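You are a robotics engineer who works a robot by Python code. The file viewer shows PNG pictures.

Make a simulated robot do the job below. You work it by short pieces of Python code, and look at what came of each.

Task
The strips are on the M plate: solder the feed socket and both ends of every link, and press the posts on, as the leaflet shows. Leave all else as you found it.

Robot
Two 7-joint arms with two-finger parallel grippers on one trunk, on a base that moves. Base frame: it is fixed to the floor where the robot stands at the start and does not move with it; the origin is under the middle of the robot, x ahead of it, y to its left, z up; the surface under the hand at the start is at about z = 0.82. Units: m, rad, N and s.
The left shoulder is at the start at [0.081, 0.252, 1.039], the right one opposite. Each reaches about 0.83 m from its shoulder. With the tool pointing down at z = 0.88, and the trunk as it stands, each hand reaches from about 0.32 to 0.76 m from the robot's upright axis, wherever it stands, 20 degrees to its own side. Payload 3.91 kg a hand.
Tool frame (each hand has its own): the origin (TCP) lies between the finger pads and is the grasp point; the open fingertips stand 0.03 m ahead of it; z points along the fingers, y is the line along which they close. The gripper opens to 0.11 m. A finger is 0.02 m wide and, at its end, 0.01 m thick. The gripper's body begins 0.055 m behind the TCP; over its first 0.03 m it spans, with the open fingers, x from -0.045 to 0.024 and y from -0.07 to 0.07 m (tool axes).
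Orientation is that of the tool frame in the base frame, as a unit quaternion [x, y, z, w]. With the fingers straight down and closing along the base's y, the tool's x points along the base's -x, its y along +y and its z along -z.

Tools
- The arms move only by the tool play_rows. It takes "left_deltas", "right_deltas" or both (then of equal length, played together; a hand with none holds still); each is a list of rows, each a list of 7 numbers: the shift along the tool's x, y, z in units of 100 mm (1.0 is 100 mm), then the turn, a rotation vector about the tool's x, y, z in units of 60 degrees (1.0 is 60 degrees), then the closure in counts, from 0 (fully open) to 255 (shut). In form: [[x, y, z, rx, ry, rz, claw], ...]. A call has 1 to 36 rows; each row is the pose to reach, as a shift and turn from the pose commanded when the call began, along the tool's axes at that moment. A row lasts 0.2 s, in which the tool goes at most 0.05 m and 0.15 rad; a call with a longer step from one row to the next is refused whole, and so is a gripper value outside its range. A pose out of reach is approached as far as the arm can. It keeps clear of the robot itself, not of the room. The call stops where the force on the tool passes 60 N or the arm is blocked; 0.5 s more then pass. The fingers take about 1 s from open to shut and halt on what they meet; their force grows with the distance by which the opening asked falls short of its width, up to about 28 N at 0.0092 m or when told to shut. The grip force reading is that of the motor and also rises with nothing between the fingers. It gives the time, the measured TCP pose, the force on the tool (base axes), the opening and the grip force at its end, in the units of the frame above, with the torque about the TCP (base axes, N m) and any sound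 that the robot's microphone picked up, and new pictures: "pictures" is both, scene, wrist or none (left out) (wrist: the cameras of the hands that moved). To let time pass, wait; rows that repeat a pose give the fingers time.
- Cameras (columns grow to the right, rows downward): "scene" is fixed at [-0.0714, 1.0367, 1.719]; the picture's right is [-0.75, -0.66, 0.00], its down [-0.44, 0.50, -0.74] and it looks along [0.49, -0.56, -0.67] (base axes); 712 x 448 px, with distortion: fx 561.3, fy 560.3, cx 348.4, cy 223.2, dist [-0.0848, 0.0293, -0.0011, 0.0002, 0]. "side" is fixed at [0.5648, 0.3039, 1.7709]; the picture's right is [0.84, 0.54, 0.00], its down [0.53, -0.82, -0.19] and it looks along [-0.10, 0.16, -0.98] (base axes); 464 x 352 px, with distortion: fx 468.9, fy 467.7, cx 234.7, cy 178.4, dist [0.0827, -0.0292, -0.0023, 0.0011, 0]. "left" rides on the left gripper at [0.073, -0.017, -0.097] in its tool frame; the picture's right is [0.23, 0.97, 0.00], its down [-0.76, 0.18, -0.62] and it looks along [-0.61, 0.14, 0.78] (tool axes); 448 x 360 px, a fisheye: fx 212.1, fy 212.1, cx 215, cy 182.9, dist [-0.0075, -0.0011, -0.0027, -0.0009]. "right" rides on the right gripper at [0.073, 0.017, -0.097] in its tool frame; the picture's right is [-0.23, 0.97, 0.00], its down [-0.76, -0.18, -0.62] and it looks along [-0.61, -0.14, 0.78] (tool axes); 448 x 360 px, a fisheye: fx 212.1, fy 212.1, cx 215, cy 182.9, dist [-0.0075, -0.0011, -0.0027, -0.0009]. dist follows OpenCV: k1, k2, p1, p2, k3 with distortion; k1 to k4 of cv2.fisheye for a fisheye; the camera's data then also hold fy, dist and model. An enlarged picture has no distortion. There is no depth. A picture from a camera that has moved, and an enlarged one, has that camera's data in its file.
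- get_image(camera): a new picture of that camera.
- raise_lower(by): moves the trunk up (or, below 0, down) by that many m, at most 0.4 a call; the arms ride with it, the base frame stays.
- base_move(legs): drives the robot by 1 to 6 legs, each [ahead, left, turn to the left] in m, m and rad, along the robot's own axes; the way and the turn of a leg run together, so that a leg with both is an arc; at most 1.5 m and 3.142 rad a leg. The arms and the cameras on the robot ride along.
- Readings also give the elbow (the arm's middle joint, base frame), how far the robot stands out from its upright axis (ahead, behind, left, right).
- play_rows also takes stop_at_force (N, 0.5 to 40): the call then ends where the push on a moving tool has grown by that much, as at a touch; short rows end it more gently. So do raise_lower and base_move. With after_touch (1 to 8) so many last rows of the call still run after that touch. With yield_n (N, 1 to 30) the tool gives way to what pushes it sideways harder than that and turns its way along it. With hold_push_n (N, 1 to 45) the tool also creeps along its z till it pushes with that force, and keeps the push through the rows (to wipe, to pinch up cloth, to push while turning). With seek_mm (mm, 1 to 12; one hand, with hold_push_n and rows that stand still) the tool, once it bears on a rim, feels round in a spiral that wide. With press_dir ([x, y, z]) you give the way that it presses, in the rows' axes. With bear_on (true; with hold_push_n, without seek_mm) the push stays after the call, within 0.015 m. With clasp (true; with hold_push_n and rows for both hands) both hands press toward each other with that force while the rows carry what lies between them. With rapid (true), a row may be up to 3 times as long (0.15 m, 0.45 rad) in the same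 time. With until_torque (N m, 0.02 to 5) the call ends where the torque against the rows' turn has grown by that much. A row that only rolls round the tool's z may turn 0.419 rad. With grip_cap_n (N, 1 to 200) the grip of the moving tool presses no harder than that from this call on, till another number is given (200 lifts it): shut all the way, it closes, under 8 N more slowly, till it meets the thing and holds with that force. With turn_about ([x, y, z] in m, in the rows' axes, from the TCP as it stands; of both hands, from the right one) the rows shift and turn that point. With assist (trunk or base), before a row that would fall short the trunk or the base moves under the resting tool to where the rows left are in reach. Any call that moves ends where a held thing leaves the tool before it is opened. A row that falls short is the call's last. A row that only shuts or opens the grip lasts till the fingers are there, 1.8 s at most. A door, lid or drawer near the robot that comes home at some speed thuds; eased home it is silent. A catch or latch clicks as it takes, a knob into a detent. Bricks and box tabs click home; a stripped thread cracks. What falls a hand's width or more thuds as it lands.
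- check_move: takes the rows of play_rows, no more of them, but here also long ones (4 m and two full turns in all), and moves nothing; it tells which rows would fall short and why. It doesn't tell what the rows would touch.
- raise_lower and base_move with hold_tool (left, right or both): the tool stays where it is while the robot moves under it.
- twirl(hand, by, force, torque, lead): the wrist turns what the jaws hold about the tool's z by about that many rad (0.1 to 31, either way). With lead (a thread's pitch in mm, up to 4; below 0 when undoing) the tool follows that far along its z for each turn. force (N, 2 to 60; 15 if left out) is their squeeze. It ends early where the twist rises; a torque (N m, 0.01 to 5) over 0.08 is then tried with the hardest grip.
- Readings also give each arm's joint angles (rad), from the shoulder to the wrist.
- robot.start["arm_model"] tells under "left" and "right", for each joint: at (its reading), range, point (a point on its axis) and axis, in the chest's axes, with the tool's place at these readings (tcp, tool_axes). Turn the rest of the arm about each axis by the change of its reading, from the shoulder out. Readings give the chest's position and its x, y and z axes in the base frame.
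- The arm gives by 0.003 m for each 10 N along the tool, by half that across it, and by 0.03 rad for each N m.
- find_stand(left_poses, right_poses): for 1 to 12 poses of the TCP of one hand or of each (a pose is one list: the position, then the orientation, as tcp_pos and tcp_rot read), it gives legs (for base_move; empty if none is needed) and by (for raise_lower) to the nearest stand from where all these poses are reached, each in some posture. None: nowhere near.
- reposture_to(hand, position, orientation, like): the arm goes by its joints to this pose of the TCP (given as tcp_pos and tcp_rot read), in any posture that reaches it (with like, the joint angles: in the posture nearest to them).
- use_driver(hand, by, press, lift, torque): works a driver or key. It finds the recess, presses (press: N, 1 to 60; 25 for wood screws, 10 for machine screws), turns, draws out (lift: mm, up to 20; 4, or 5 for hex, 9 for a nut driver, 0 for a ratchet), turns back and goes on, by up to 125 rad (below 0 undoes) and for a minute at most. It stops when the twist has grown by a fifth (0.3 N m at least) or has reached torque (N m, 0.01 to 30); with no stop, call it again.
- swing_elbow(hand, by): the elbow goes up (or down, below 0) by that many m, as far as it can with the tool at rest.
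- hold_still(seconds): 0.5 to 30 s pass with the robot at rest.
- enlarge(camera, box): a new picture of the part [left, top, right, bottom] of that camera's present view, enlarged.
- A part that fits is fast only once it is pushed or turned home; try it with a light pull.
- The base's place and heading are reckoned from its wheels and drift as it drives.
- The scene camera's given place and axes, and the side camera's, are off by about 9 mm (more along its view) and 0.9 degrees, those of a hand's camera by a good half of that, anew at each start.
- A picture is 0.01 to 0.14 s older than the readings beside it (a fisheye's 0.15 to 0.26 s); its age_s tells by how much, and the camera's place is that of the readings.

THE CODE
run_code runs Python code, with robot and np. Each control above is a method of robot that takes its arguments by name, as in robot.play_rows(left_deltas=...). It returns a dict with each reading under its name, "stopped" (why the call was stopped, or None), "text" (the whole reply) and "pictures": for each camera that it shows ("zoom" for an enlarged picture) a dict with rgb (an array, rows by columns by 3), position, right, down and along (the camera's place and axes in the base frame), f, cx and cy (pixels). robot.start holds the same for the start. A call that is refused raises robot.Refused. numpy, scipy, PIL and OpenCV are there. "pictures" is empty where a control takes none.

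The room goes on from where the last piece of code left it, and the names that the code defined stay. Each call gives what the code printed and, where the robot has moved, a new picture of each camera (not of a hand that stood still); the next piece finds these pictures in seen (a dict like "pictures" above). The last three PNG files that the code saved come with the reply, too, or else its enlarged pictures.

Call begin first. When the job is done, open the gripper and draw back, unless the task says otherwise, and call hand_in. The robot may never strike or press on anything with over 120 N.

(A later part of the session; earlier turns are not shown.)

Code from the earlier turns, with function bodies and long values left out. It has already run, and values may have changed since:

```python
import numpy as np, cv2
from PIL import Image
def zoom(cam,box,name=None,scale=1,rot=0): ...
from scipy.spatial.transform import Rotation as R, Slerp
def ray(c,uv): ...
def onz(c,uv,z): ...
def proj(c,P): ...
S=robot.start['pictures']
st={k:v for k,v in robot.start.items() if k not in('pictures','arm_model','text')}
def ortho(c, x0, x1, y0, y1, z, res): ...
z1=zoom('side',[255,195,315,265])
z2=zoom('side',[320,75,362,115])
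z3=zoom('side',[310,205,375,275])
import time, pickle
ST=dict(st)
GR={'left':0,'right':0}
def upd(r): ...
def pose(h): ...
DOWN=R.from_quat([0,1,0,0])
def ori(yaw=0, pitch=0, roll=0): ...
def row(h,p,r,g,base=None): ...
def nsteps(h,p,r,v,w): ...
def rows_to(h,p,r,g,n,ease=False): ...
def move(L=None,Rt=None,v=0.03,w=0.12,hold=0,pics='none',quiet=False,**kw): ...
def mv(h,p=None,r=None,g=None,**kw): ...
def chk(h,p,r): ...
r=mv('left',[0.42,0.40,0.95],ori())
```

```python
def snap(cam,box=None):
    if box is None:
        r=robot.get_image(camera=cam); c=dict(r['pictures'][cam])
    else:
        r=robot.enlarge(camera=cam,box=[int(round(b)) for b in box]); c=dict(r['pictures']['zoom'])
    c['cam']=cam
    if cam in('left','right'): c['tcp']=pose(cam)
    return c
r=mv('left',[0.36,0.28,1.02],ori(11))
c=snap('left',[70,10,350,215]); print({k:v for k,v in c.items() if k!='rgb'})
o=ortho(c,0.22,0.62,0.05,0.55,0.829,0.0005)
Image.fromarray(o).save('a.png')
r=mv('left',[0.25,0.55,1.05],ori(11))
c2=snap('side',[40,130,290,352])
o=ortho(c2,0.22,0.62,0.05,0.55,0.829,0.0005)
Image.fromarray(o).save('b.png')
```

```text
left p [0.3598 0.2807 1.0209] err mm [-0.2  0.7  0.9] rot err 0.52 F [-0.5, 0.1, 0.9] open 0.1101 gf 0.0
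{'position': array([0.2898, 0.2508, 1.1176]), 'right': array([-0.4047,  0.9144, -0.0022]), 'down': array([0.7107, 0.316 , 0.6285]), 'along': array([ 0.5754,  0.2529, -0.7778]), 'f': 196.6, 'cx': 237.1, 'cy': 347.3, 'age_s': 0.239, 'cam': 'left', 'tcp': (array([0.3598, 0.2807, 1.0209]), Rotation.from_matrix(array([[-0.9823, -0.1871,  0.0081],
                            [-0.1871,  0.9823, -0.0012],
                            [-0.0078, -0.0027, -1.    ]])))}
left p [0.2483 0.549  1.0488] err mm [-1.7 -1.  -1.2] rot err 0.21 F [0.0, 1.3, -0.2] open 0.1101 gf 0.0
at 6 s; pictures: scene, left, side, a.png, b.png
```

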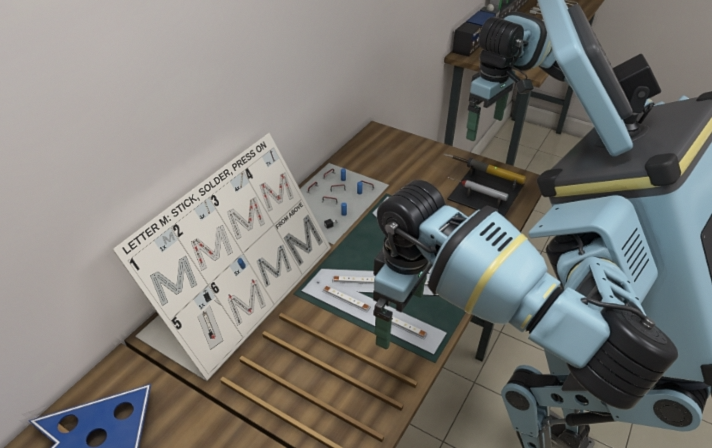

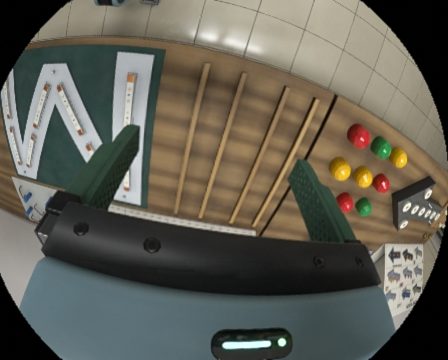

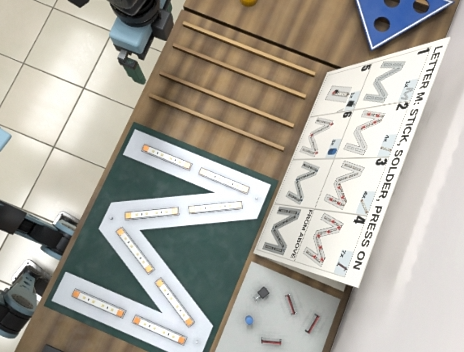

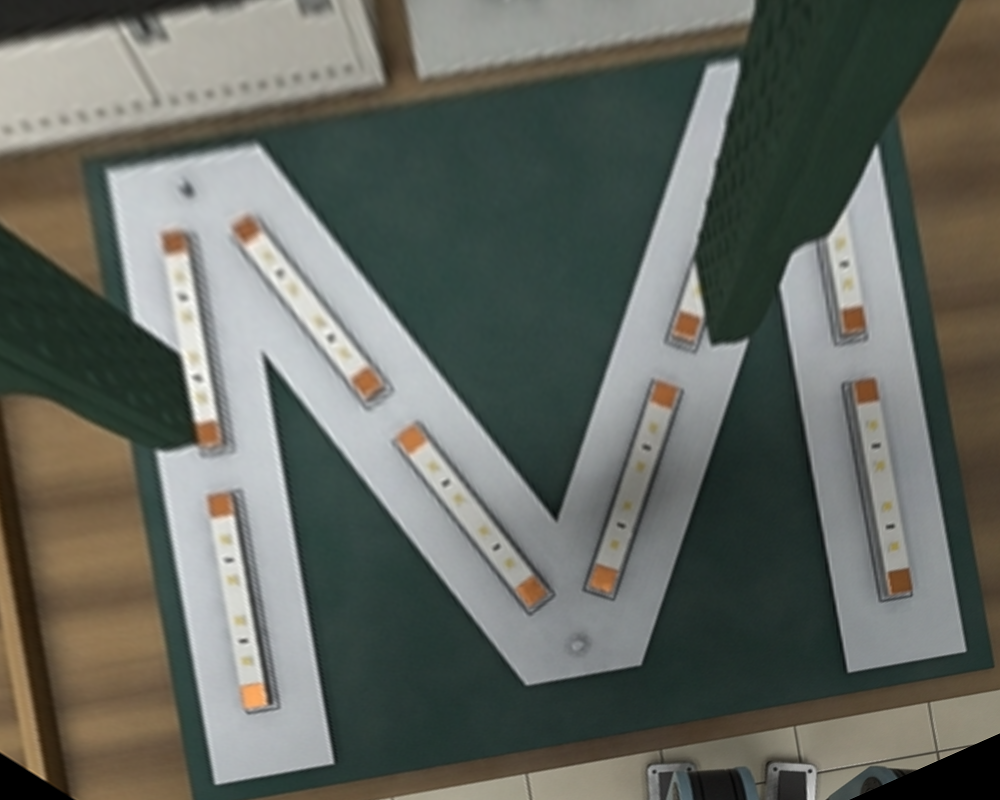

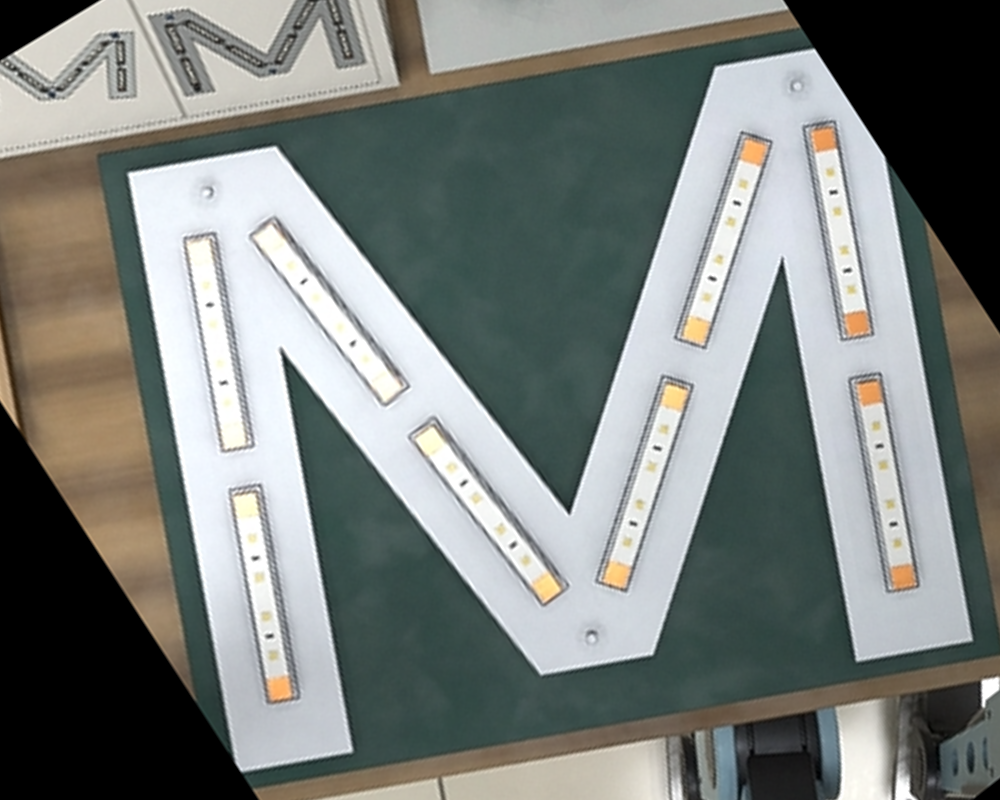

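```python
from scipy.optimize import least_squares
AM=robot.start['arm_model']
def fk_chest(h,q,pts=False):
    m=AM[h]; Rm=np.eye(3); t=np.zeros(3); P=[]
    for i in range(7):
        a=np.array(m['axis'][i]); a=a/np.linalg.norm(a); p=np.array(m['point'][i])
        P.append(Rm@p+t)
        Ri=R.from_rotvec(a*(q[i]-m['at'][i])).as_matrix()
        t=t+Rm@(p-Ri@p); Rm=Rm@Ri
    out=(Rm@np.array(m['tcp'])+t, Rm@np.array(m['tool_axes']).T)
    return out+(np.array(P),) if pts else out
def chest(): return np.array(ST['chest position']),np.array(ST['chest axes']).T
def fk(h,q,ch=None):
    cp,cR=ch or chest(); p,Rm,P=fk_chest(h,q,True)
    return cp+cR@p, R.from_matrix(cR@Rm), P@cR.T+cp
for h in('left','right'):
    p,r_,P=fk(h,ST[h+'_joint angles']); print(p-pose(h)[0],(r_.inv()*pose(h)[1]).as_rotvec(),P[3],ST[h+'_elbow'])
def ik(h,p,r,q0,ch=None):
    lo,hi=np.array(AM[h]['range']).T; q0=np.clip(q0,lo+0.06,hi-0.06)
    def f(q):
        a,b,_=fk(h,q,ch); return np.r_[(a-p)*10,(b*r.inv()).as_rotvec()*2,(q-q0)*0.003]
    s=least_squares(f,q0,bounds=(lo+0.05,hi-0.05))
    return s.x,np.linalg.norm(s.fun[:3])/10,np.linalg.norm(s.fun[3:6])/2
print(onz(S['side'],[[262,294],[292,304],[312,324],[271,341],[249,320]],0.825))
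print(onz(S['scene'],[[328,223],[343,213],[360,190],[343,179],[331,172],[313,187],[339,187],[367,184],[330,200]],0.825))
print(robot.find_stand(right_poses=[[0.75,0.28,0.865,0,1,0,0],[0.77,0.17,0.865,0,1,0,0],[0.30,0.42,0.865,0,1,0,0],[0.31,0.25,0.865,0,1,0,0]]))
print(robot.find_stand(left_poses=[[0.75,0.28,0.865,0,1,0,0],[0.77,0.17,0.865,0,1,0,0],[0.30,0.42,0.865,0,1,0,0],[0.31,0.25,0.865,0,1,0,0]]))
```

```text
[-0.0002  0.0015 -0.0005] [-0.0012 -0.0004  0.0002] [-0.0527  0.5283  1.1715] [-0.0521, 0.5298, 1.1718]
[-0.      0.0001 -0.0002] [ 0.0002  0.0002 -0.0005] [ 0.399  -0.2852  1.1346] [0.4003, -0.287, 1.1359]
[[0.6354 0.293  0.825 ]
 [0.6941 0.309  0.825 ]
 [0.7454 0.2984 0.825 ]
 [0.696  0.229  0.825 ]
 [0.6402 0.2382 0.825 ]]
[[0.6238 0.3175 0.825 ]
 [0.6212 0.2666 0.825 ]
 [0.6485 0.1705 0.825 ]
 [0.712  0.1646 0.825 ]
 [0.7564 0.1627 0.825 ]
 [0.7475 0.2408 0.825 ]
 [0.6972 0.1967 0.825 ]
 [0.651  0.1395 0.825 ]
 [0.6789 0.2507 0.825 ]]
{'stopped': None, 'text': 'legs: [[0.15, 0.15, 0.0], [0.0, 0.0, 0.524]]\nby: 0.1', 'legs': [[0.15, 0.15, 0.0], [0.0, 0.0, 0.524]], 'by': 0.1, 'pictures': {}}
{'stopped': None, 'text': 'legs: [[0.075, -0.075, 0.0], [0.0, 0.0, -1.047]]\nby: 0.0', 'legs': [[0.075, -0.075, 0.0], [0.0, 0.0, -1.047]], 'by': 0.0, 'pictures': {}}
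at 6 s; pictures: scene, side
```

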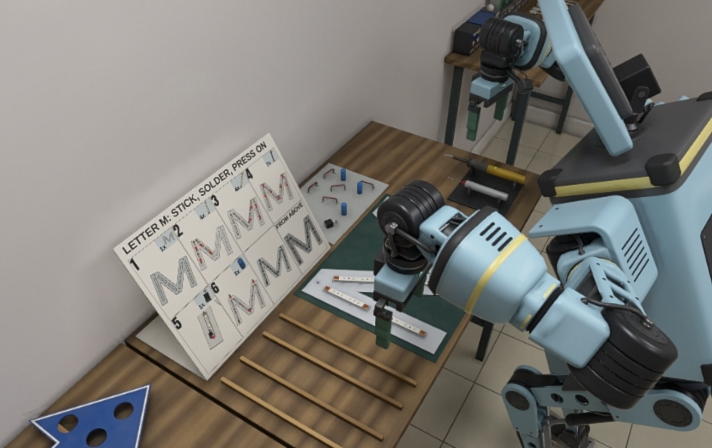

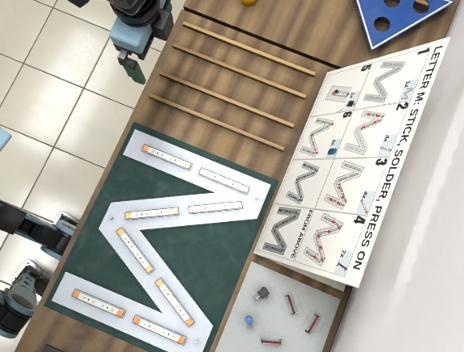

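```python
mv('left',[0.36,0.33,1.0],ori(10))
r=upd(robot.raise_lower(by=0.08)); print(r['text'])
def reachmap(h,z=0.87,rot=None,xs=np.arange(0.75,0.24,-0.05),ys=np.arange(0.45,-0.46,-0.075)):
    rot=rot or ori(0)
    print('      '+' '.join('%5.2f'%y for y in ys))
    for x in xs:
        s=''
        for y in ys:
            t=chk(h,[x,y,z],rot)
            s+='   '+('OK ' if 'every row' in t else ('ps ' if 'another posture' in t else ('tr ' if 'trunk moved' in t else ' . ')))
        print('%5.2f'%x+s)
t0=time.time()
reachmap('left',ys=np.arange(0.375,-0.16,-0.075)); reachmap('right',ys=np.arange(0.15,-0.38,-0.075)); print(time.time()-t0)
```

```text
left p [0.3587 0.3298 0.9994] err mm [-1.3 -0.2 -0.6] rot err 0.19 F [0.4, -0.4, -0.8] open 0.1101 gf 0.0
t: 9.7
left_tcp_pos: [0.3597, 0.3317, 1.0797]
left_tcp_rot: [-0.088, 0.996, 0.0, -0.001]
left_ft_force: [-0.1, -0.4, -0.4]
left_ft_torque: [-0.01, 0.0, -0.01]
left_opening: 0.1101
left_grasp_force: 0.0
left_joint angles: [0.403, 2.203, 0.356, 2.213, 2.21, -1.368, 0.902]
left_elbow: [0.1171, 0.5154, 1.312]
right_tcp_pos: [0.4323, -0.0046, 1.1496]
right_tcp_rot: [0.002, 1.0, -0.003, -0.001]
right_ft_force: [1.0, 0.1, -0.2]
right_ft_torque: [0.0, -0.03, 0.01]
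right_opening: 0.1101
right_grasp_force: 0.1
right_joint angles: [2.304, 0.157, -1.154, 1.573, -1.318, 2.018, -1.618]
right_elbow: [0.3897, -0.2772, 1.2011]
trunk travel left (down, up): [-0.38, 0.134]
robot x, y, heading: [-0.0005, 0.0014, 0.0]
stands out: [0.484, 0.299, 0.596, 0.346]
chest position: [0.0518, -0.0001, 1.1238]
chest axes: [[0.8764, -0.0001, -0.4816], [0.0, 1.0, -0.0001], [0.4816, 0.0001, 0.8764]]
       0.38  0.30  0.22  0.15  0.07 -0.00 -0.08 -0.15
 0.75    .     .     .     .    tr     .     .    tr 
 0.70   tr    ps    ps    ps    tr     .     .     . 
 0.65   OK    OK    ps    ps    ps    ps     .     . 
 0.60   OK    OK    OK    ps    ps    ps    ps     . 
 0.55   OK    OK    OK    ps    ps    ps    ps     . 
 0.50   OK    OK    OK    OK    ps    ps    ps    ps 
 0.45   OK    OK    OK    OK    ps    ps    ps    ps 
 0.40   OK    OK    OK    OK    ps    ps    ps    ps 
 0.35   OK    OK    OK    OK    ps    ps    ps    ps 
 0.30   OK    tr    tr    OK    ps    ps    ps    ps 
 0.25   tr    tr    tr    tr    ps    ps    ps    ps 
       0.15  0.07  0.00 -0.07 -0.15 -0.23 -0.30 -0.38
 0.75   tr     .     .    tr     .     .     .    tr 
 0.70    .     .     .    tr    OK    OK    OK    tr 
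 0.65   tr     .    OK    OK    OK    OK    OK    OK 
 0.60    .    OK    OK    OK    OK    OK    OK    OK 
 0.55    .    OK    OK    OK    OK    OK    OK    OK 
 0.50   OK    OK    OK    OK    OK    OK    OK    OK 
 0.45   OK    OK    OK    OK    OK    OK    OK    OK 
 0.40   OK    OK    OK    OK    OK    OK    OK    OK 
 0.35   OK    OK    OK    OK    OK    OK    OK    OK 
 0.30   OK    OK    OK    OK    OK    tr    tr    OK 
 0.25   OK    OK    OK    OK    tr    tr    tr    tr 
65.24966359138489
at 10 s; pictures: scene, right, left, side
```

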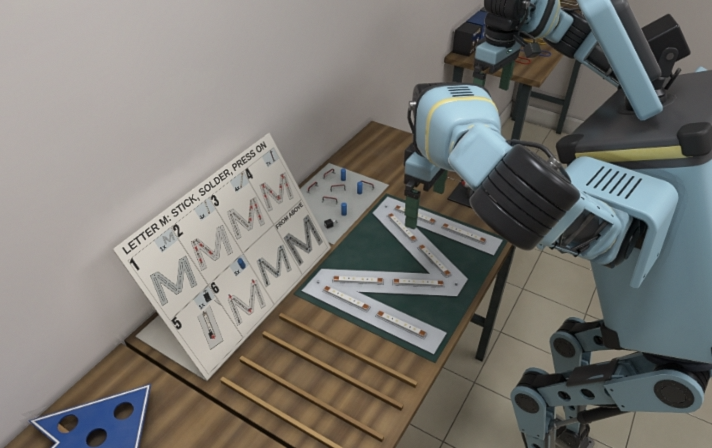

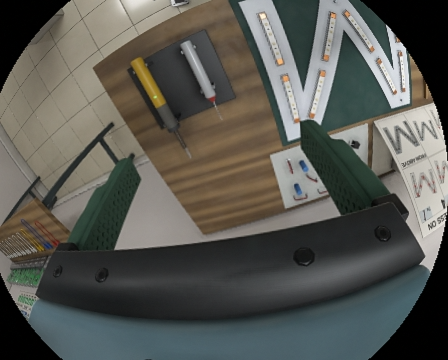

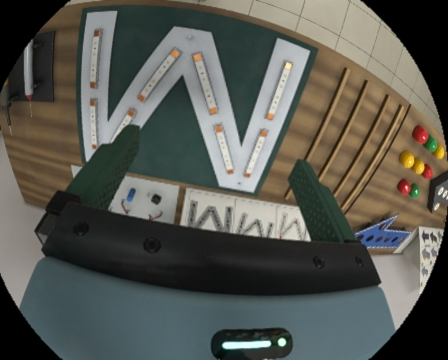

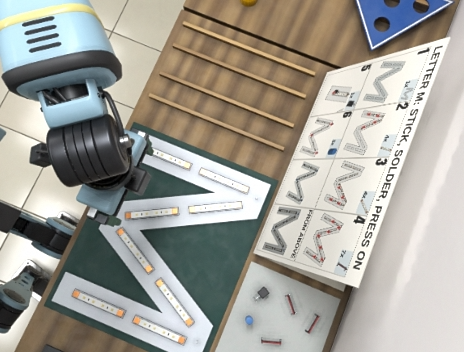

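```python
tp=np.array([0.42,0.30,1.15])
for q0 in([2.2,0.4,1.15,1.6,1.3,2.0,1.6],[2.2,0.4,1.15,1.6,-1.8,-1.9,-1.5],[1.5,1.0,1.15,1.8,2.5,-1.7,0.5],[1.5,1.0,1.15,1.8,-0.5,1.7,2.5],[1.5,1.0,-1.15,1.8,-0.5,1.7,2.5],[2.2,0.4,-1.15,1.6,-1.3,2.0,-1.6]):
    q,e1,e2=ik('left',tp,ori(0),np.array(q0)); print(q,round(e1,4),round(e2,4),fk('left',q)[2][3])
z=zoom('scene',[440,230,712,448],'a.png',1.3)
```

```text
[ 2.9171 -0.3514  2.1366  1.54    0.7602  1.752   2.2349] 0.0652 0.3 [0.2949 0.1611 1.3434]
[ 2.9171 -0.3514  2.1371  1.5397 -2.3813 -1.7523 -0.9063] 0.0652 0.3001 [0.2949 0.1611 1.3434]
[ 0.1287  2.2933  0.7381  1.907   2.2747 -1.5565  0.731 ] 0.0 0.0 [0.1759 0.4882 1.325 ]
[ 0.4395  2.5156  0.0544  1.8725 -0.3475  1.2122  2.952 ] 0.0397 0.4409 [0.1163 0.4456 1.3823]
[ 2.9171  0.5643 -2.5156  1.1774 -0.5827  1.8544  2.952 ] 0.1024 0.6063 [0.2808 0.4149 1.3151]
[ 2.5706  1.0169 -1.4763  1.9067 -1.1273  1.9571 -2.1507] 0.0 0.0 [0.2443 0.5192 1.2123]
at 10 s; pictures: a.png
```

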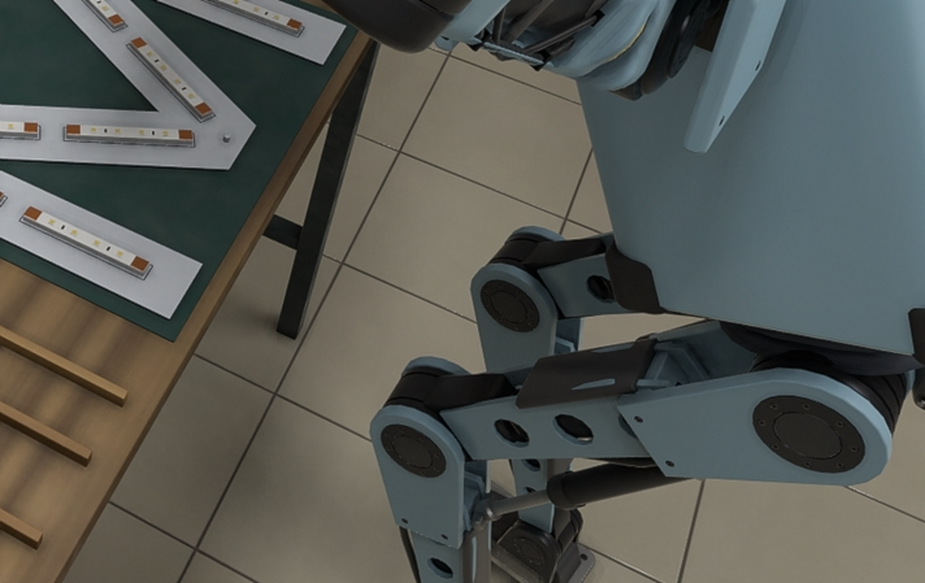

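```python
tp=np.array([0.42,0.25,1.04])
q,e1,e2=ik('left',tp,ori(0),np.array([1.8,1.1,-1.1,1.9,2.0,-1.7,1.0])); print(q,e1,e2,fk('left',q)[2][3])
q0=np.array(ST['left_joint angles'])
for s in np.linspace(0,1,6):
    p,r_,P=fk('left',q0+(q-q0)*s); print(p,r_.as_matrix()[:,2],P[3])
```

```text
[ 2.0367  0.944  -1.1424  2.1072  1.7638 -1.9229  1.1931] 1.0616246631740444e-07 1.2142215018836613e-06 [0.2871 0.5053 1.1187]
[0.3615 0.3307 1.0807] [-0.0021 -0.0006 -1.    ] [0.1177 0.5142 1.3154]
[0.3486 0.388  1.0723] [ 0.0445 -0.1232 -0.9914] [0.0704 0.5603 1.2428]
[0.3504 0.3963 1.0428] [ 0.0404 -0.25   -0.9674] [0.0755 0.5829 1.1596]
[0.3715 0.3628 1.0198] [-0.0075 -0.3065 -0.9518] [0.1292 0.5803 1.0981]
[0.3986 0.3066 1.019 ] [-0.049  -0.2289 -0.9722] [0.21   0.5533 1.0821]
[0.42 0.25 1.04] [-0. -0. -1.] [0.2871 0.5053 1.1187]
at 10 s; pictures: none, as the robot has not moved
```

```python
r=upd(robot.reposture_to(hand='left',position=list(map(float,tp)),orientation=[0,1,0,0],like=list(map(float,q))))
print(r['stopped'],ST['left_joint angles'],pose('left')[0])
mv('left',[0.30,0.27,1.06],ori(0))
mv('right',[0.38,-0.12,1.06],ori(0))
r=upd(robot.base_move(legs=[[0.0,0.275,0.0],[0,0,float(np.radians(10))]])); print(r['text'])
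```

```text
None [2.014, 0.935, -1.112, 2.103, 1.758, -1.937, 1.197] [0.4189 0.2491 1.04  ]
left p [0.3008 0.2712 1.0597] err mm [ 0.8  1.2 -0.3] rot err 0.28 F [0.7, -0.5, 0.1] open 0.1101 gf 0.0
right p [ 0.3794 -0.1205  1.0608] err mm [-0.6 -0.5  0.8] rot err 0.16 F [-0.1, -0.1, -0.1] open 0.1101 gf 0.1
t: 20.8
left_tcp_pos: [0.2527, 0.5907, 1.0588]
left_tcp_rot: [-0.085, 0.996, 0.002, -0.002]
left_ft_force: [-0.1, 0.4, 0.5]
left_ft_torque: [0.0, 0.0, 0.01]
left_opening: 0.1101
left_grasp_force: 0.0
left_joint angles: [2.145, 1.18, -1.105, 2.473, 2.033, -1.874, 1.374]
left_elbow: [0.1246, 0.8509, 1.1461]
right_tcp_pos: [0.398, 0.2174, 1.0594]
right_tcp_rot: [-0.083, 0.997, 0.001, 0.0]
right_ft_force: [-0.3, 0.8, 0.0]
right_ft_torque: [0.0, 0.0, 0.01]
right_opening: 0.1101
right_grasp_force: 0.0
right_joint angles: [2.314, 0.627, -1.417, 2.131, -1.234, 1.71, -1.595]
right_elbow: [0.4139, -0.0843, 1.1948]
trunk travel left (down, up): [-0.385, 0.13]
robot x, y, heading: [0.0024, 0.2718, 0.173]
stands out: [0.436, 0.296, 0.617, 0.489]
chest position: [0.0505, 0.2815, 1.1302]
chest axes: [[0.8689, 0.1478, -0.4724], [-0.1676, 0.9859, 0.0002], [0.4658, 0.079, 0.8814]]
at 21 s; pictures: scene, right, left, side
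```

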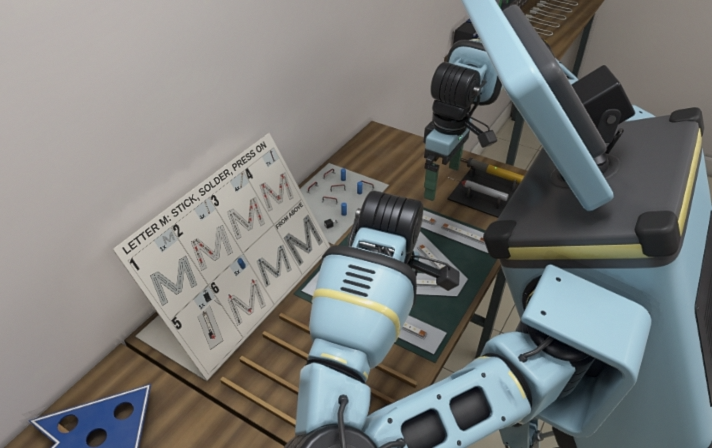

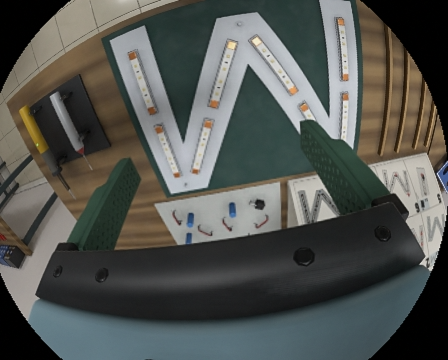

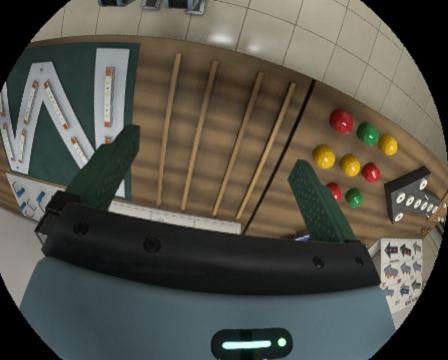

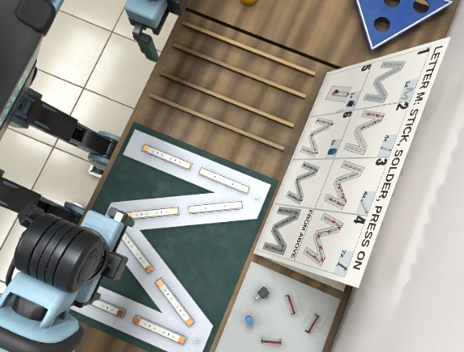

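```python
px=np.array([[269,636],[256,558],[223,383],[209,305],[304,282],[352,343],[464,483],[513,545],[633,524],[658,448],[712,278],[737,203],[833,192],[847,271],[879,446],[893,524]])
RES=np.c_[0.62-px[:,1]*0.0005,0.558-px[:,0]*0.0005,np.full(16,0.829)]
def hand_cam(h):
    # nominal fisheye camera at the present pose
    s=S[h]; p0=np.array(st[h+'_tcp_pos']); r0=R.from_quat(st[h+'_tcp_rot']); p,r=pose(h); d=r*r0.inv()
    c={k:v for k,v in s.items() if k!='rgb'}
    c['position']=p+d.apply(s['position']-p0)
    for k in('right','down','along'): c[k]=d.apply(s[k])
    return c
def aim(cam,P,size):
    c=hand_cam(cam) if cam in('left','right') else S[cam]
    uv=proj(c,np.array(P)); H,W=S[cam]['rgb'].shape[:2]
    a=1 if cam in('left','right') else W/H
    hx,hy=size*a/2,size/2
    u=np.clip(uv[0],hx,W-hx); v=np.clip(uv[1],hy,H-hy)
    return snap(cam,[u-hx,v-hy,u+hx,v+hy])
def collect(h,maxn=5):
    c=hand_cam(h); out=[]
    cen=(RES[0::2]+RES[1::2])/2
    uv=proj(c,cen); d=np.linalg.norm(cen-c['position'],axis=1)
    ok=[i for i in np.argsort(d) if 70<uv[i,0]<380 and 35<uv[i,1]<215 and d[i]<0.36]
    for i in ok[:maxn]:
        z=aim(h,cen[i],np.clip(0.10/d[i]*212,60,120)); z['strip']=int(i); out.append(z)
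    return out
VIEWS=[]
plan=[([0.40,0.22,1.0],ori(10)),([0.44,0.16,0.92],ori(10)),([0.42,0.28,0.93],ori(50)),([0.44,0.22,0.97],ori(90)),([0.42,0.16,0.95],ori(-35)),([0.36,0.25,0.95],ori(10,20)),([0.48,0.28,0.96],ori(10,-15)),([0.42,0.36,0.93],ori(20,0,12))]
for p,r_ in plan:
    t=chk('right',p,r_)
    if 'every row' not in t: print('skip',p,t); continue
    mv('right',p,r_,hold=2); v=collect('right'); VIEWS.append(v); print(len(v))
mv('right',[0.40,0.0,1.03],ori(10))
```

```text
right p [0.3983 0.2202 1.0007] err mm [-1.7  0.2  0.7] rot err 0.19 F [-0.6, -0.2, 0.6] open 0.1101 gf 0.1
5
right p [0.4407 0.1599 0.9199] err mm [ 0.7 -0.1 -0.1] rot err 0.19 F [-0.3, 0.6, -0.4] open 0.1101 gf 0.1
5
right p [0.4201 0.2799 0.929 ] err mm [ 0.1 -0.1 -1. ] rot err 0.62 F [0.2, -0.3, 0.1] open 0.1101 gf 0.1
5
skip [0.44, 0.22, 0.97] right hand would fall short: row 1 (row 1: joint 7 at its end (1 is at the shoulder); short by 0.008 m and 0.07 rad; another posture of the arm reaches the last pose; with assist the robot looks for a place from which the rows are in reach)
right p [0.4197 0.1602 0.9494] err mm [-0.3  0.2 -0.6] rot err 0.5 F [0.3, 0.9, 0.6] open 0.1101 gf 0.1
3
right p [0.36   0.2492 0.9508] err mm [ 0.  -0.8  0.8] rot err 0.67 F [0.5, -0.2, 0.6] open 0.1101 gf 0.0
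5
right p [0.481  0.2799 0.9604] err mm [ 1.  -0.1  0.4] rot err 0.3 F [1.1, 0.0, 0.3] open 0.1101 gf 0.0
5
right p [0.4197 0.3598 0.9316] err mm [-0.3 -0.2  1.6] rot err 0.33 F [0.0, 0.2, -0.3] open 0.1101 gf 0.1
4
right p [0.4    0.0006 1.0283] err mm [ 0.   0.6 -1.7] rot err 0.29 F [0.2, 0.0, -0.3] open 0.1101 gf 0.0
at 37 s; pictures: scene, right, side, 260_zoom.png, 261_zoom.png, 262_zoom.png
```

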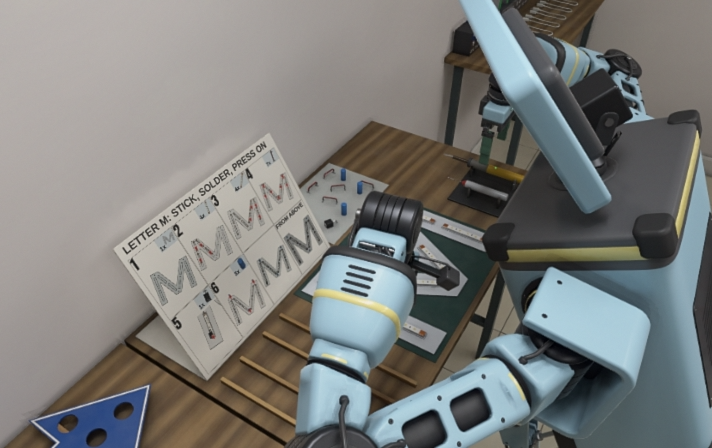

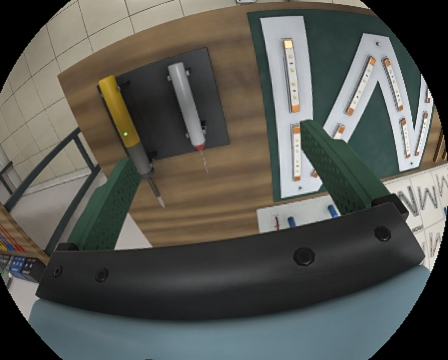

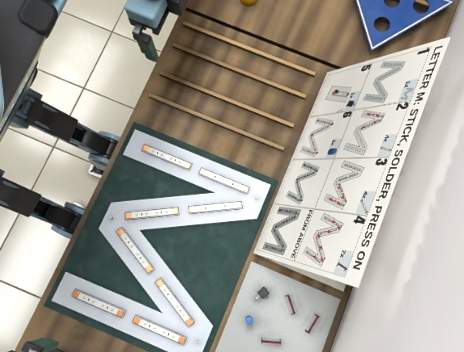

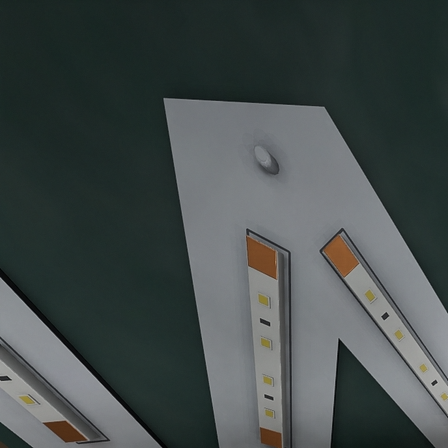

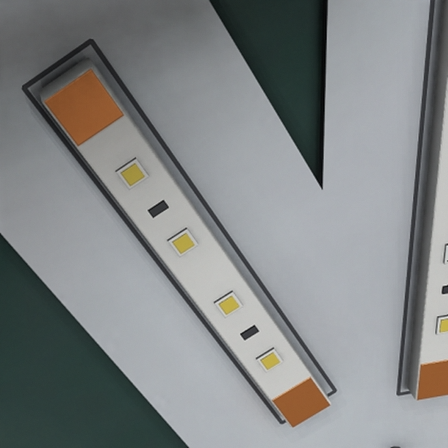

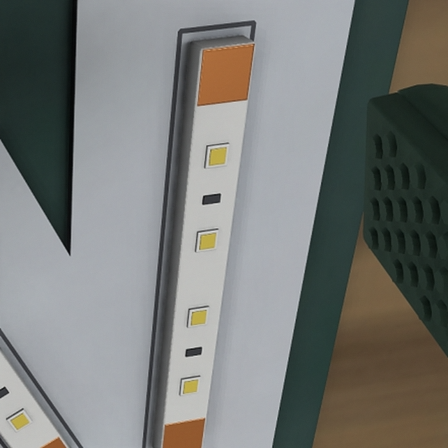

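```python
plan=[([0.36,0.42,1.0],ori(10)),([0.40,0.44,0.92],ori(10)),([0.40,0.36,0.93],ori(-30)),([0.42,0.40,0.97],ori(-70)),([0.40,0.40,0.95],ori(50)),([0.34,0.34,0.95],ori(10,20)),([0.46,0.34,0.96],ori(10,-15)),([0.42,0.27,0.93],ori(0,0,-12))]
for p,r_ in plan:
    t=chk('left',p,r_)
    if 'every row' not in t: print('skip',p,t); continue
    mv('left',p,r_,hold=2); v=collect('left'); VIEWS.append(v); print(len(v))
mv('left',[0.27,0.58,1.04],ori(10))
cen=(RES[0::2]+RES[1::2])/2
for cam in('side','scene'):
    v=[]
    for i in range(8):
        z=aim(cam,cen[i],60); z['strip']=i; v.append(z)
    VIEWS.append(v)
pickle.dump(VIEWS,open('views.pkl','wb'))
def sheet(ims,name,cols=4,w=300):
    ims=[cv2.resize(i,(w,int(w*i.shape[0]/i.shape[1])),interpolation=cv2.INTER_AREA if i.shape[1]>w else cv2.INTER_CUBIC) for i in ims]
    h=max(i.shape[0] for i in ims); rows=(len(ims)+cols-1)//cols
    o=np.zeros((rows*h,cols*w,3),np.uint8)
    for k,i in enumerate(ims): o[k//cols*h:k//cols*h+i.shape[0],k%cols*w:k%cols*w+w]=i
    Image.fromarray(o).save(name)
sheet([v[0]['rgb'] for v in VIEWS if v],'a.png',6,200)
```

```text
left p [0.3604 0.4191 0.9997] err mm [ 0.4 -0.9 -0.3] rot err 0.17 F [-0.1, -0.5, 1.2] open 0.1101 gf 0.0
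5
left p [0.4007 0.4419 0.9221] err mm [0.7 1.9 2.1] rot err 0.21 F [0.1, -0.1, 0.3] open 0.1101 gf 0.0
4
left p [0.3999 0.3586 0.9289] err mm [-0.1 -1.4 -1.1] rot err 0.4 F [-0.3, -0.4, 0.6] open 0.1101 gf 0.0
4
left p [0.4203 0.4002 0.9709] err mm [0.3 0.2 0.9] rot err 0.42 F [0.1, -0.5, 0.0] open 0.1101 gf 0.0
5
left p [0.4013 0.4001 0.948 ] err mm [ 1.3  0.1 -2. ] rot err 0.3 F [0.2, 0.4, -0.8] open 0.1101 gf 0.1
3
left p [0.3384 0.3404 0.9501] err mm [-1.6  0.4  0.1] rot err 0.42 F [-0.4, 0.4, 0.9] open 0.1101 gf 0.0
5
left p [0.4596 0.3389 0.9624] err mm [-0.4 -1.1  2.4] rot err 0.48 F [-0.5, 0.4, 0.4] open 0.1101 gf 0.0
5
left p [0.42   0.2723 0.9286] err mm [ 0.   2.3 -1.4] rot err 0.39 F [0.1, -0.5, -0.3] open 0.1101 gf 0.0
5
left p [0.2728 0.5801 1.041 ] err mm [2.8 0.1 1. ] rot err 0.33 F [-0.3, -0.2, 0.2] open 0.1101 gf 0.1
at 55 s; pictures: scene, left, side, a.png
```

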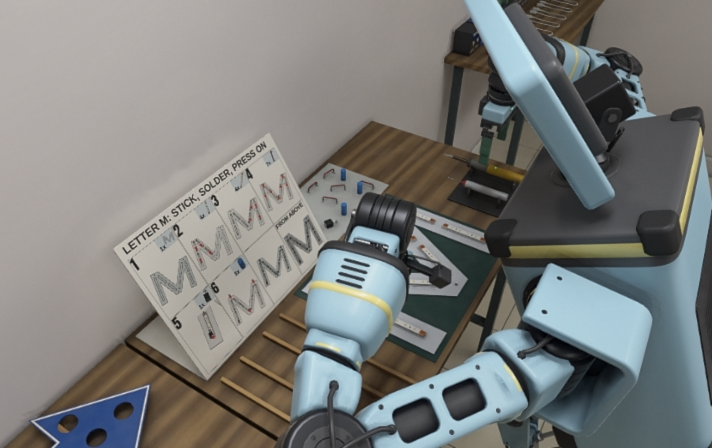

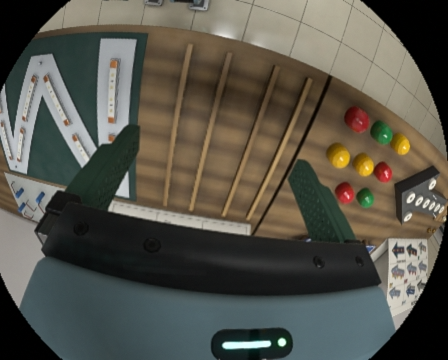

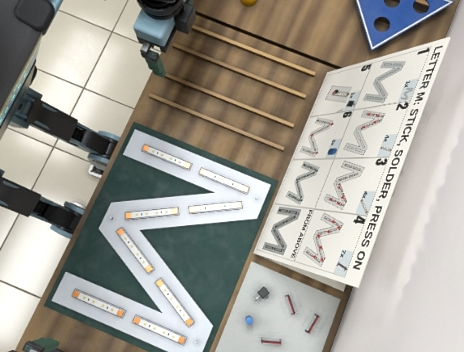

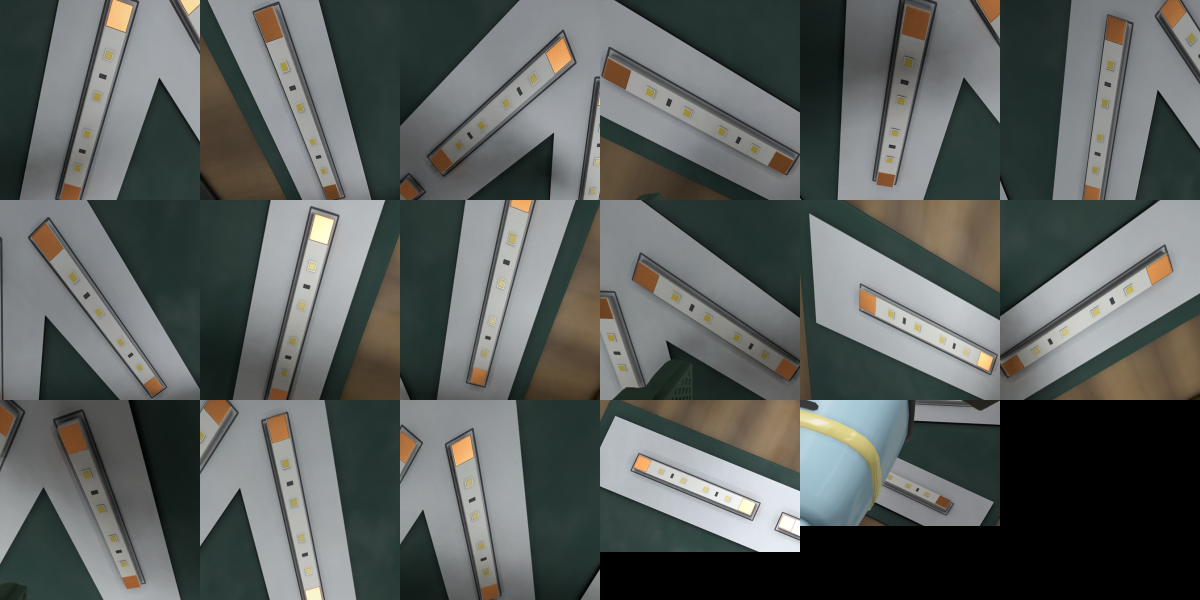

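```python
from scipy import ndimage as ndi
CORR={k:np.zeros(6) for k in('left','right','side','scene')}
def fix(c,k=None):
    k=CORR[c['cam']] if k is None else k
    M=np.stack([c['right'],c['down'],c['along']],1)
    U,_,Vt=np.linalg.svd(M); M=U@Vt
    d=dict(c); d['position']=c['position']+M@k[:3]; M=M@R.from_rotvec(k[3:]).as_matrix()
    d['right'],d['down'],d['along']=M.T
    return d
def findres(c,P,rad=0.018):
    res=0.00015
    o=ortho(c,P[0]-rad,P[0]+rad,P[1]-rad,P[1]+rad,P[2],res).astype(float)
    g=o.mean(2); g=ndi.gaussian_filter(g,1.0)
    bg=ndi.grey_closing(g,size=(31,31)); rel=g/np.maximum(bg,1)
    lab,n=ndi.label((rel<0.62)&(bg>70)); best=None
    for i in range(1,n+1):
        m=lab==i; a=m.sum()*res*res*1e6
        if not 3<a<16: continue
        rr,cc=np.nonzero(m)
        if rr.min()<4 or cc.min()<4 or rr.max()>g.shape[0]-5 or cc.max()>g.shape[1]-5: continue
        ev=np.sqrt(np.linalg.eigvalsh(np.cov(rr,cc)))*res*1e3
        if ev[0]<0.35 or ev[1]>1.5: continue
        ring=ndi.binary_dilation(m,iterations=12)&~ndi.binary_dilation(m,iterations=7)
        if rel[ring].min()<0.75: continue
        w=np.clip(0.9-rel,0,0.45)*ndi.binary_dilation(m,iterations=5)
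        r0,c0=ndi.center_of_mass(w)
        Q=np.array([P[0]+rad-r0*res,P[1]+rad-c0*res,P[2]]); d=np.linalg.norm(Q-P)
        if best is None or d<best[0]: best=(d,Q)
    return None if best is None else best[1]
def detect(VIEWS,rad):
    OBS=[]
    for vi,v in enumerate(VIEWS):
        for z in v:
            c=fix(z)
            for j in(2*z['strip'],2*z['strip']+1):
                Q=findres(c,RES[j],rad if z['cam']!='scene' else rad*1.3)
                if Q is not None: OBS.append((vi,z,j,proj(c,Q),Q-RES[j]))
    return OBS
OBS=detect(VIEWS,0.018)
for vi in range(len(VIEWS)):
    o=[x for x in OBS if x[0]==vi]
    if o: print(vi,o[0][1]['cam'],len(o),np.median([x[4] for x in o],0)[:2]*1e3,np.std([x[4] for x in o],0)[:2]*1e3)
cams=['left','right','side','scene']
def resid(x,OBS):
    K={c:x[6*i:6*i+6] for i,c in enumerate(cams)}; xy=x[24:56].reshape(16,2); pl=x[56:59]
    P=np.c_[xy,pl[0]+(xy-[0.42,0.28])@pl[1:]]
    out=[]
    for vi,z,j,uv,_ in OBS:
        c=fix(z,K[z['cam']]); out.append((proj(c,P[j])-uv)/c['f']*np.dot(P[j]-c['position'],c['along'])*1e3)
    return np.array(out),P,K
def f_(x):
    e,P,K=resid(x,OBS)
    return np.r_[e.ravel(),np.concatenate([K[c]/np.array([.005]*3+[.01]*3)*(0.2 if c in('left','right') else 0.1) for c in cams])]
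x0=np.r_[np.zeros(24),RES[:,:2].ravel(),0.829,0,0]
s=least_squares(f_,x0,loss='soft_l1',f_scale=0.4,x_scale=0.001)
e,P,K=resid(s.x,OBS); print(K,s.x[56:]); print(P)
for vi in range(len(VIEWS)):
    m=np.array([x[0]==vi for x in OBS])
    if m.any(): print(vi,e[m].mean(0).round(2),e[m].std(0).round(2))
```

```text
0 right 10 [ 2.8387 -9.0806] [4.1386 4.8275]
1 right 10 [-0.6814 -2.6711] [6.0895 6.6324]
2 right 7 [ 1.1826 -4.4798] [4.804  6.2513]
3 right 6 [ 7.7346 -7.4311] [5.1461 2.3057]
4 right 8 [ 0.0214 -5.0783] [4.0251 6.0028]
5 right 7 [ 4.5499 -8.4145] [3.9872 8.8791]
6 right 7 [ 7.6594 -3.3971] [5.5144 5.9477]
7 left 10 [ 4.6891 -0.7187] [2.3467 2.3724]
8 left 8 [5.3964 1.5016] [2.911  1.9497]
9 left 7 [10.3344  1.6803] [2.8156 2.933 ]
10 left 8 [ 8.9136 -1.0058] [2.6013 2.6195]
11 left 6 [3.788  0.3657] [2.339  0.9625]
12 left 10 [5.3395 2.2635] [2.4091 2.7693]
13 left 10 [3.3792 0.3967] [2.3408 3.6197]
14 left 8 [ 2.8539 -1.8724] [2.0302 2.7889]
15 side 16 [ 0.7529 -8.3573] [0.1784 0.2467]
16 scene 6 [-17.0063  18.308 ] [2.0064 0.8893]
{'left': array([-0.0064, -0.0007,  0.0026, -0.0024,  0.0057,  0.0064]), 'right': array([-0.0015,  0.0013,  0.0137,  0.0146,  0.0084,  0.0071]), 'side': array([-0.0069,  0.0063, -0.012 ,  0.008 ,  0.0155,  0.0089]), 'scene': array([ 0.0034, -0.0032,  0.0112,  0.0157, -0.0041,  0.0004])} [0.8327 0.0081 0.0032]
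[[0.3075 0.4215 0.8322]
 [0.3469 0.4281 0.8326]
 [0.4356 0.4435 0.8334]
 [0.4749 0.4501 0.8337]
 [0.4859 0.4023 0.8336]
 [0.4546 0.3778 0.8333]
 [0.3837 0.3227 0.8325]
 [0.3522 0.2982 0.8322]
 [0.3626 0.2375 0.8321]
 [0.4004 0.2248 0.8324]
 [0.4852 0.1963 0.833 ]
 [0.5229 0.1837 0.8332]
 [0.5279 0.1355 0.8331]
 [0.4888 0.1288 0.8328]
 [0.4005 0.1137 0.832 ]
 [0.3613 0.1069 0.8317]]
0 [ 0.1  -0.18] [0.16 0.64]
1 [-1.22 -0.08] [0.83 0.22]
2 [0.36 1.11] [0.36 0.3 ]
3 [-0.16 -0.17] [0.21 0.07]
4 [1.23 2.05] [0.5  0.65]
5 [ 0.41 -0.95] [0.34 0.27]
6 [-0.66 -0.16] [0.18 0.1 ]
7 [ 0.41 -0.3 ] [0.36 0.05]
8 [-0.54 -0.25] [0.4  0.31]
9 [-0.4  -0.19] [0.43 0.2 ]
10 [0.8  0.31] [0.4  0.47]
11 [-0.   0.4] [0.22 0.18]
12 [ 0.12 -0.07] [0.32 0.12]
13 [-0.45  0.71] [0.18 0.48]
14 [ 0.11 -0.04] [0.21 0.19]
15 [ 0. -0.] [0.14 0.15]
16 [ 0. -0.] [0.1 0.1]
at 55 s; pictures: none, as the robot has not moved
```

```python
def perturb(c,k):
    # pose error of the hand, about its TCP, base axes
    d=dict(c); p=c['tcp'][0]; Q=R.from_rotvec(k[3:]).as_matrix()
    d['position']=p+k[:3]+Q@(c['position']-p)
    for n in('right','down','along'): d[n]=Q@c[n]
    return d
NV=15
def resid2(x):
    K={c:x[6*i:6*i+6] for i,c in enumerate(cams)}; xy=x[24:56].reshape(16,2)
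    P=np.c_[xy,np.full(16,x[56])]; E=x[57:].reshape(NV,6); out=[]
    for vi,z,j,uv,_ in OBS:
        c=fix(z,K[z['cam']])
        if vi<NV: c=perturb(c,E[vi])
        out.append((proj(c,P[j])-uv)/c['f']*np.dot(P[j]-c['position'],c['along'])*1e3)
    return np.array(out),P,K,E
def f2(x):
    e,P,K,E=resid2(x)
    return np.r_[e.ravel()/0.08,np.concatenate([K[c]/np.array([.005]*3+[.01]*3) for c in cams]),(E/np.array([.001]*3+[.004]*3)).ravel()]
s2=least_squares(f2,np.r_[s.x[:57],np.zeros(NV*6)],loss='soft_l1',f_scale=2,x_scale=0.001,max_nfev=25)
e,P,K,E=resid2(s2.x); print(K); print(P[0],np.linalg.norm(P[0::2]-P[1::2],axis=1)*1e3)
for vi in range(17):
    m=np.array([x[0]==vi for x in OBS]); print(vi,e[m].std(0).round(2),(E[vi]*1e3).round(1) if vi<NV else '')
```

```text
{'left': array([-0.0039,  0.0003,  0.0033,  0.0038, -0.0013, -0.0014]), 'right': array([ 0.001 ,  0.0008,  0.0131,  0.0105,  0.0014, -0.0016]), 'side': array([ 0.0045,  0.0011, -0.0112,  0.003 ,  0.0035,  0.0077]), 'scene': array([-0.0015, -0.0065,  0.009 ,  0.0125, -0.0008, -0.0062])}
[0.307  0.4214 0.8326] [39.928  39.9226 39.9219 39.9171 39.9438 39.9497 39.9302 39.917 ]
0 [0.01 0.02] [-0.8  0.4  0.8  0.4  0.7  0.7]
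1 [0.02 0.03] [ 0.1 -1.8 -0.6  2.5  0.1 -0. ]
2 [0.01 0.02] [ 0.8  0.7  0.7 -1.3  1.   1.2]
3 [0.02 0.02] [-0.3  0.1  0.  -2.7  0.2 -0.9]
4 [0.02 0.02] [ 0.6  1.   1.6  2.8 -2.9  1.5]
5 [0.01 0.01] [-0.6  1.  -1.4 -1.7  3.9 -1.2]
6 [0.01 0.03] [-0.4 -0.7 -1.2 -2.1 -0.5  0.2]
7 [0.04 0.05] [-0.   0.6  0.   1.3  3.1 -0.1]
8 [0.01 0.02] [-0.6 -0.9  0.1 -0.7 -0.   2.1]
9 [0.02 0.02] [-0.2 -0.6 -0.7 -0.3  1.  -2.2]
10 [0.04 0.03] [ 0.8  0.2 -0.5 -1.6  3.5  5.4]
11 [0.01 0.02] [-0.   0.3  1.1 -1.4  2.4 -4.8]
12 [0.03 0.04] [-0.3 -0.1  0.   3.  -1.5 -0.3]
13 [0.02 0.03] [ 0.6  0.2 -0.2 -0.5 -2.2  1.4]
14 [0.02 0.02] [-0.  -0.4 -0.   1.1 -1.1  0.2]
15 [0.02 0.02] 
16 [0.02 0.03]
at 55 s; pictures: none, as the robot has not moved
```

```python
def f3(x):
    P=x[24:56].reshape(16,2)
    return np.r_[f2(x),(np.linalg.norm(P[0::2]-P[1::2],axis=1)-0.04)/0.00002]
s3=least_squares(f3,s2.x,loss='soft_l1',f_scale=2,x_scale=0.001,max_nfev=15)
e,P,K,E=resid2(s3.x); print(K); print(P)
RES=P.copy(); CORR={k:v.copy() for k,v in K.items()}
CEN=(RES[0::2]+RES[1::2])/2; DIR=(RES[1::2]-RES[0::2])/0.04
print(np.degrees(np.arctan2(DIR[:,1],DIR[:,0])))
def ortho2(c,P,d,hl,hw,res):
    # picture: up = d, left = z x d
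    d=np.array(d,float); n=np.array([-d[1],d[0],0])
    a=np.arange(hl,-hl,-res); b=np.arange(hw,-hw,-res); A,B=np.meshgrid(a,b,indexing='ij')
    Q=np.array(P)+A.reshape(-1,1)*d+B.reshape(-1,1)*n
    uv=proj(c,Q).reshape(len(a),len(b),2).astype(np.float32)
    return cv2.remap(c['rgb'],uv[...,0],uv[...,1],cv2.INTER_CUBIC)
ims=[]
for vi in(2,3,9,11,13,15):
    z=VIEWS[vi][0]; c=fix(z); 
    if vi<NV: c=perturb(c,E[vi])
    i=z['strip']; o=ortho2(c,CEN[i],DIR[i],0.06,0.012,0.000125).copy()
    for mm in(-53,-41,0,41,53): o[int(480-mm*8),::4]=[0,255,255]
    for mm in(-6,6): o[::4,int(96-mm*8)]=[0,255,255]
    ims.append(o)
Image.fromarray(np.hstack(ims)).save('a.png')
```

```text
{'left': array([-0.0038,  0.0003,  0.0031,  0.0038, -0.0013, -0.0014]), 'right': array([ 0.0009,  0.0008,  0.0129,  0.0105,  0.0013, -0.0016]), 'side': array([ 0.0048,  0.001 , -0.0127,  0.003 ,  0.0035,  0.0077]), 'scene': array([-0.0018, -0.0065,  0.007 ,  0.0125, -0.0008, -0.0062])}
[[0.3069 0.4216 0.8324]
 [0.3463 0.4284 0.8324]
 [0.435  0.4437 0.8324]
 [0.4744 0.4505 0.8324]
 [0.4859 0.403  0.8324]
 [0.4544 0.3783 0.8324]
 [0.3835 0.3229 0.8324]
 [0.352  0.2982 0.8324]
 [0.3625 0.2375 0.8324]
 [0.4004 0.2249 0.8324]
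 [0.4858 0.1964 0.8324]
 [0.5238 0.1837 0.8324]
 [0.5289 0.1351 0.8324]
 [0.4894 0.1283 0.8324]
 [0.4007 0.113  0.8324]
 [0.3613 0.1062 0.8324]]
[   9.7783    9.7968 -141.9573 -141.9722  -18.4651  -18.457  -170.2026 -170.21  ]
at 55 s; pictures: a.png
```

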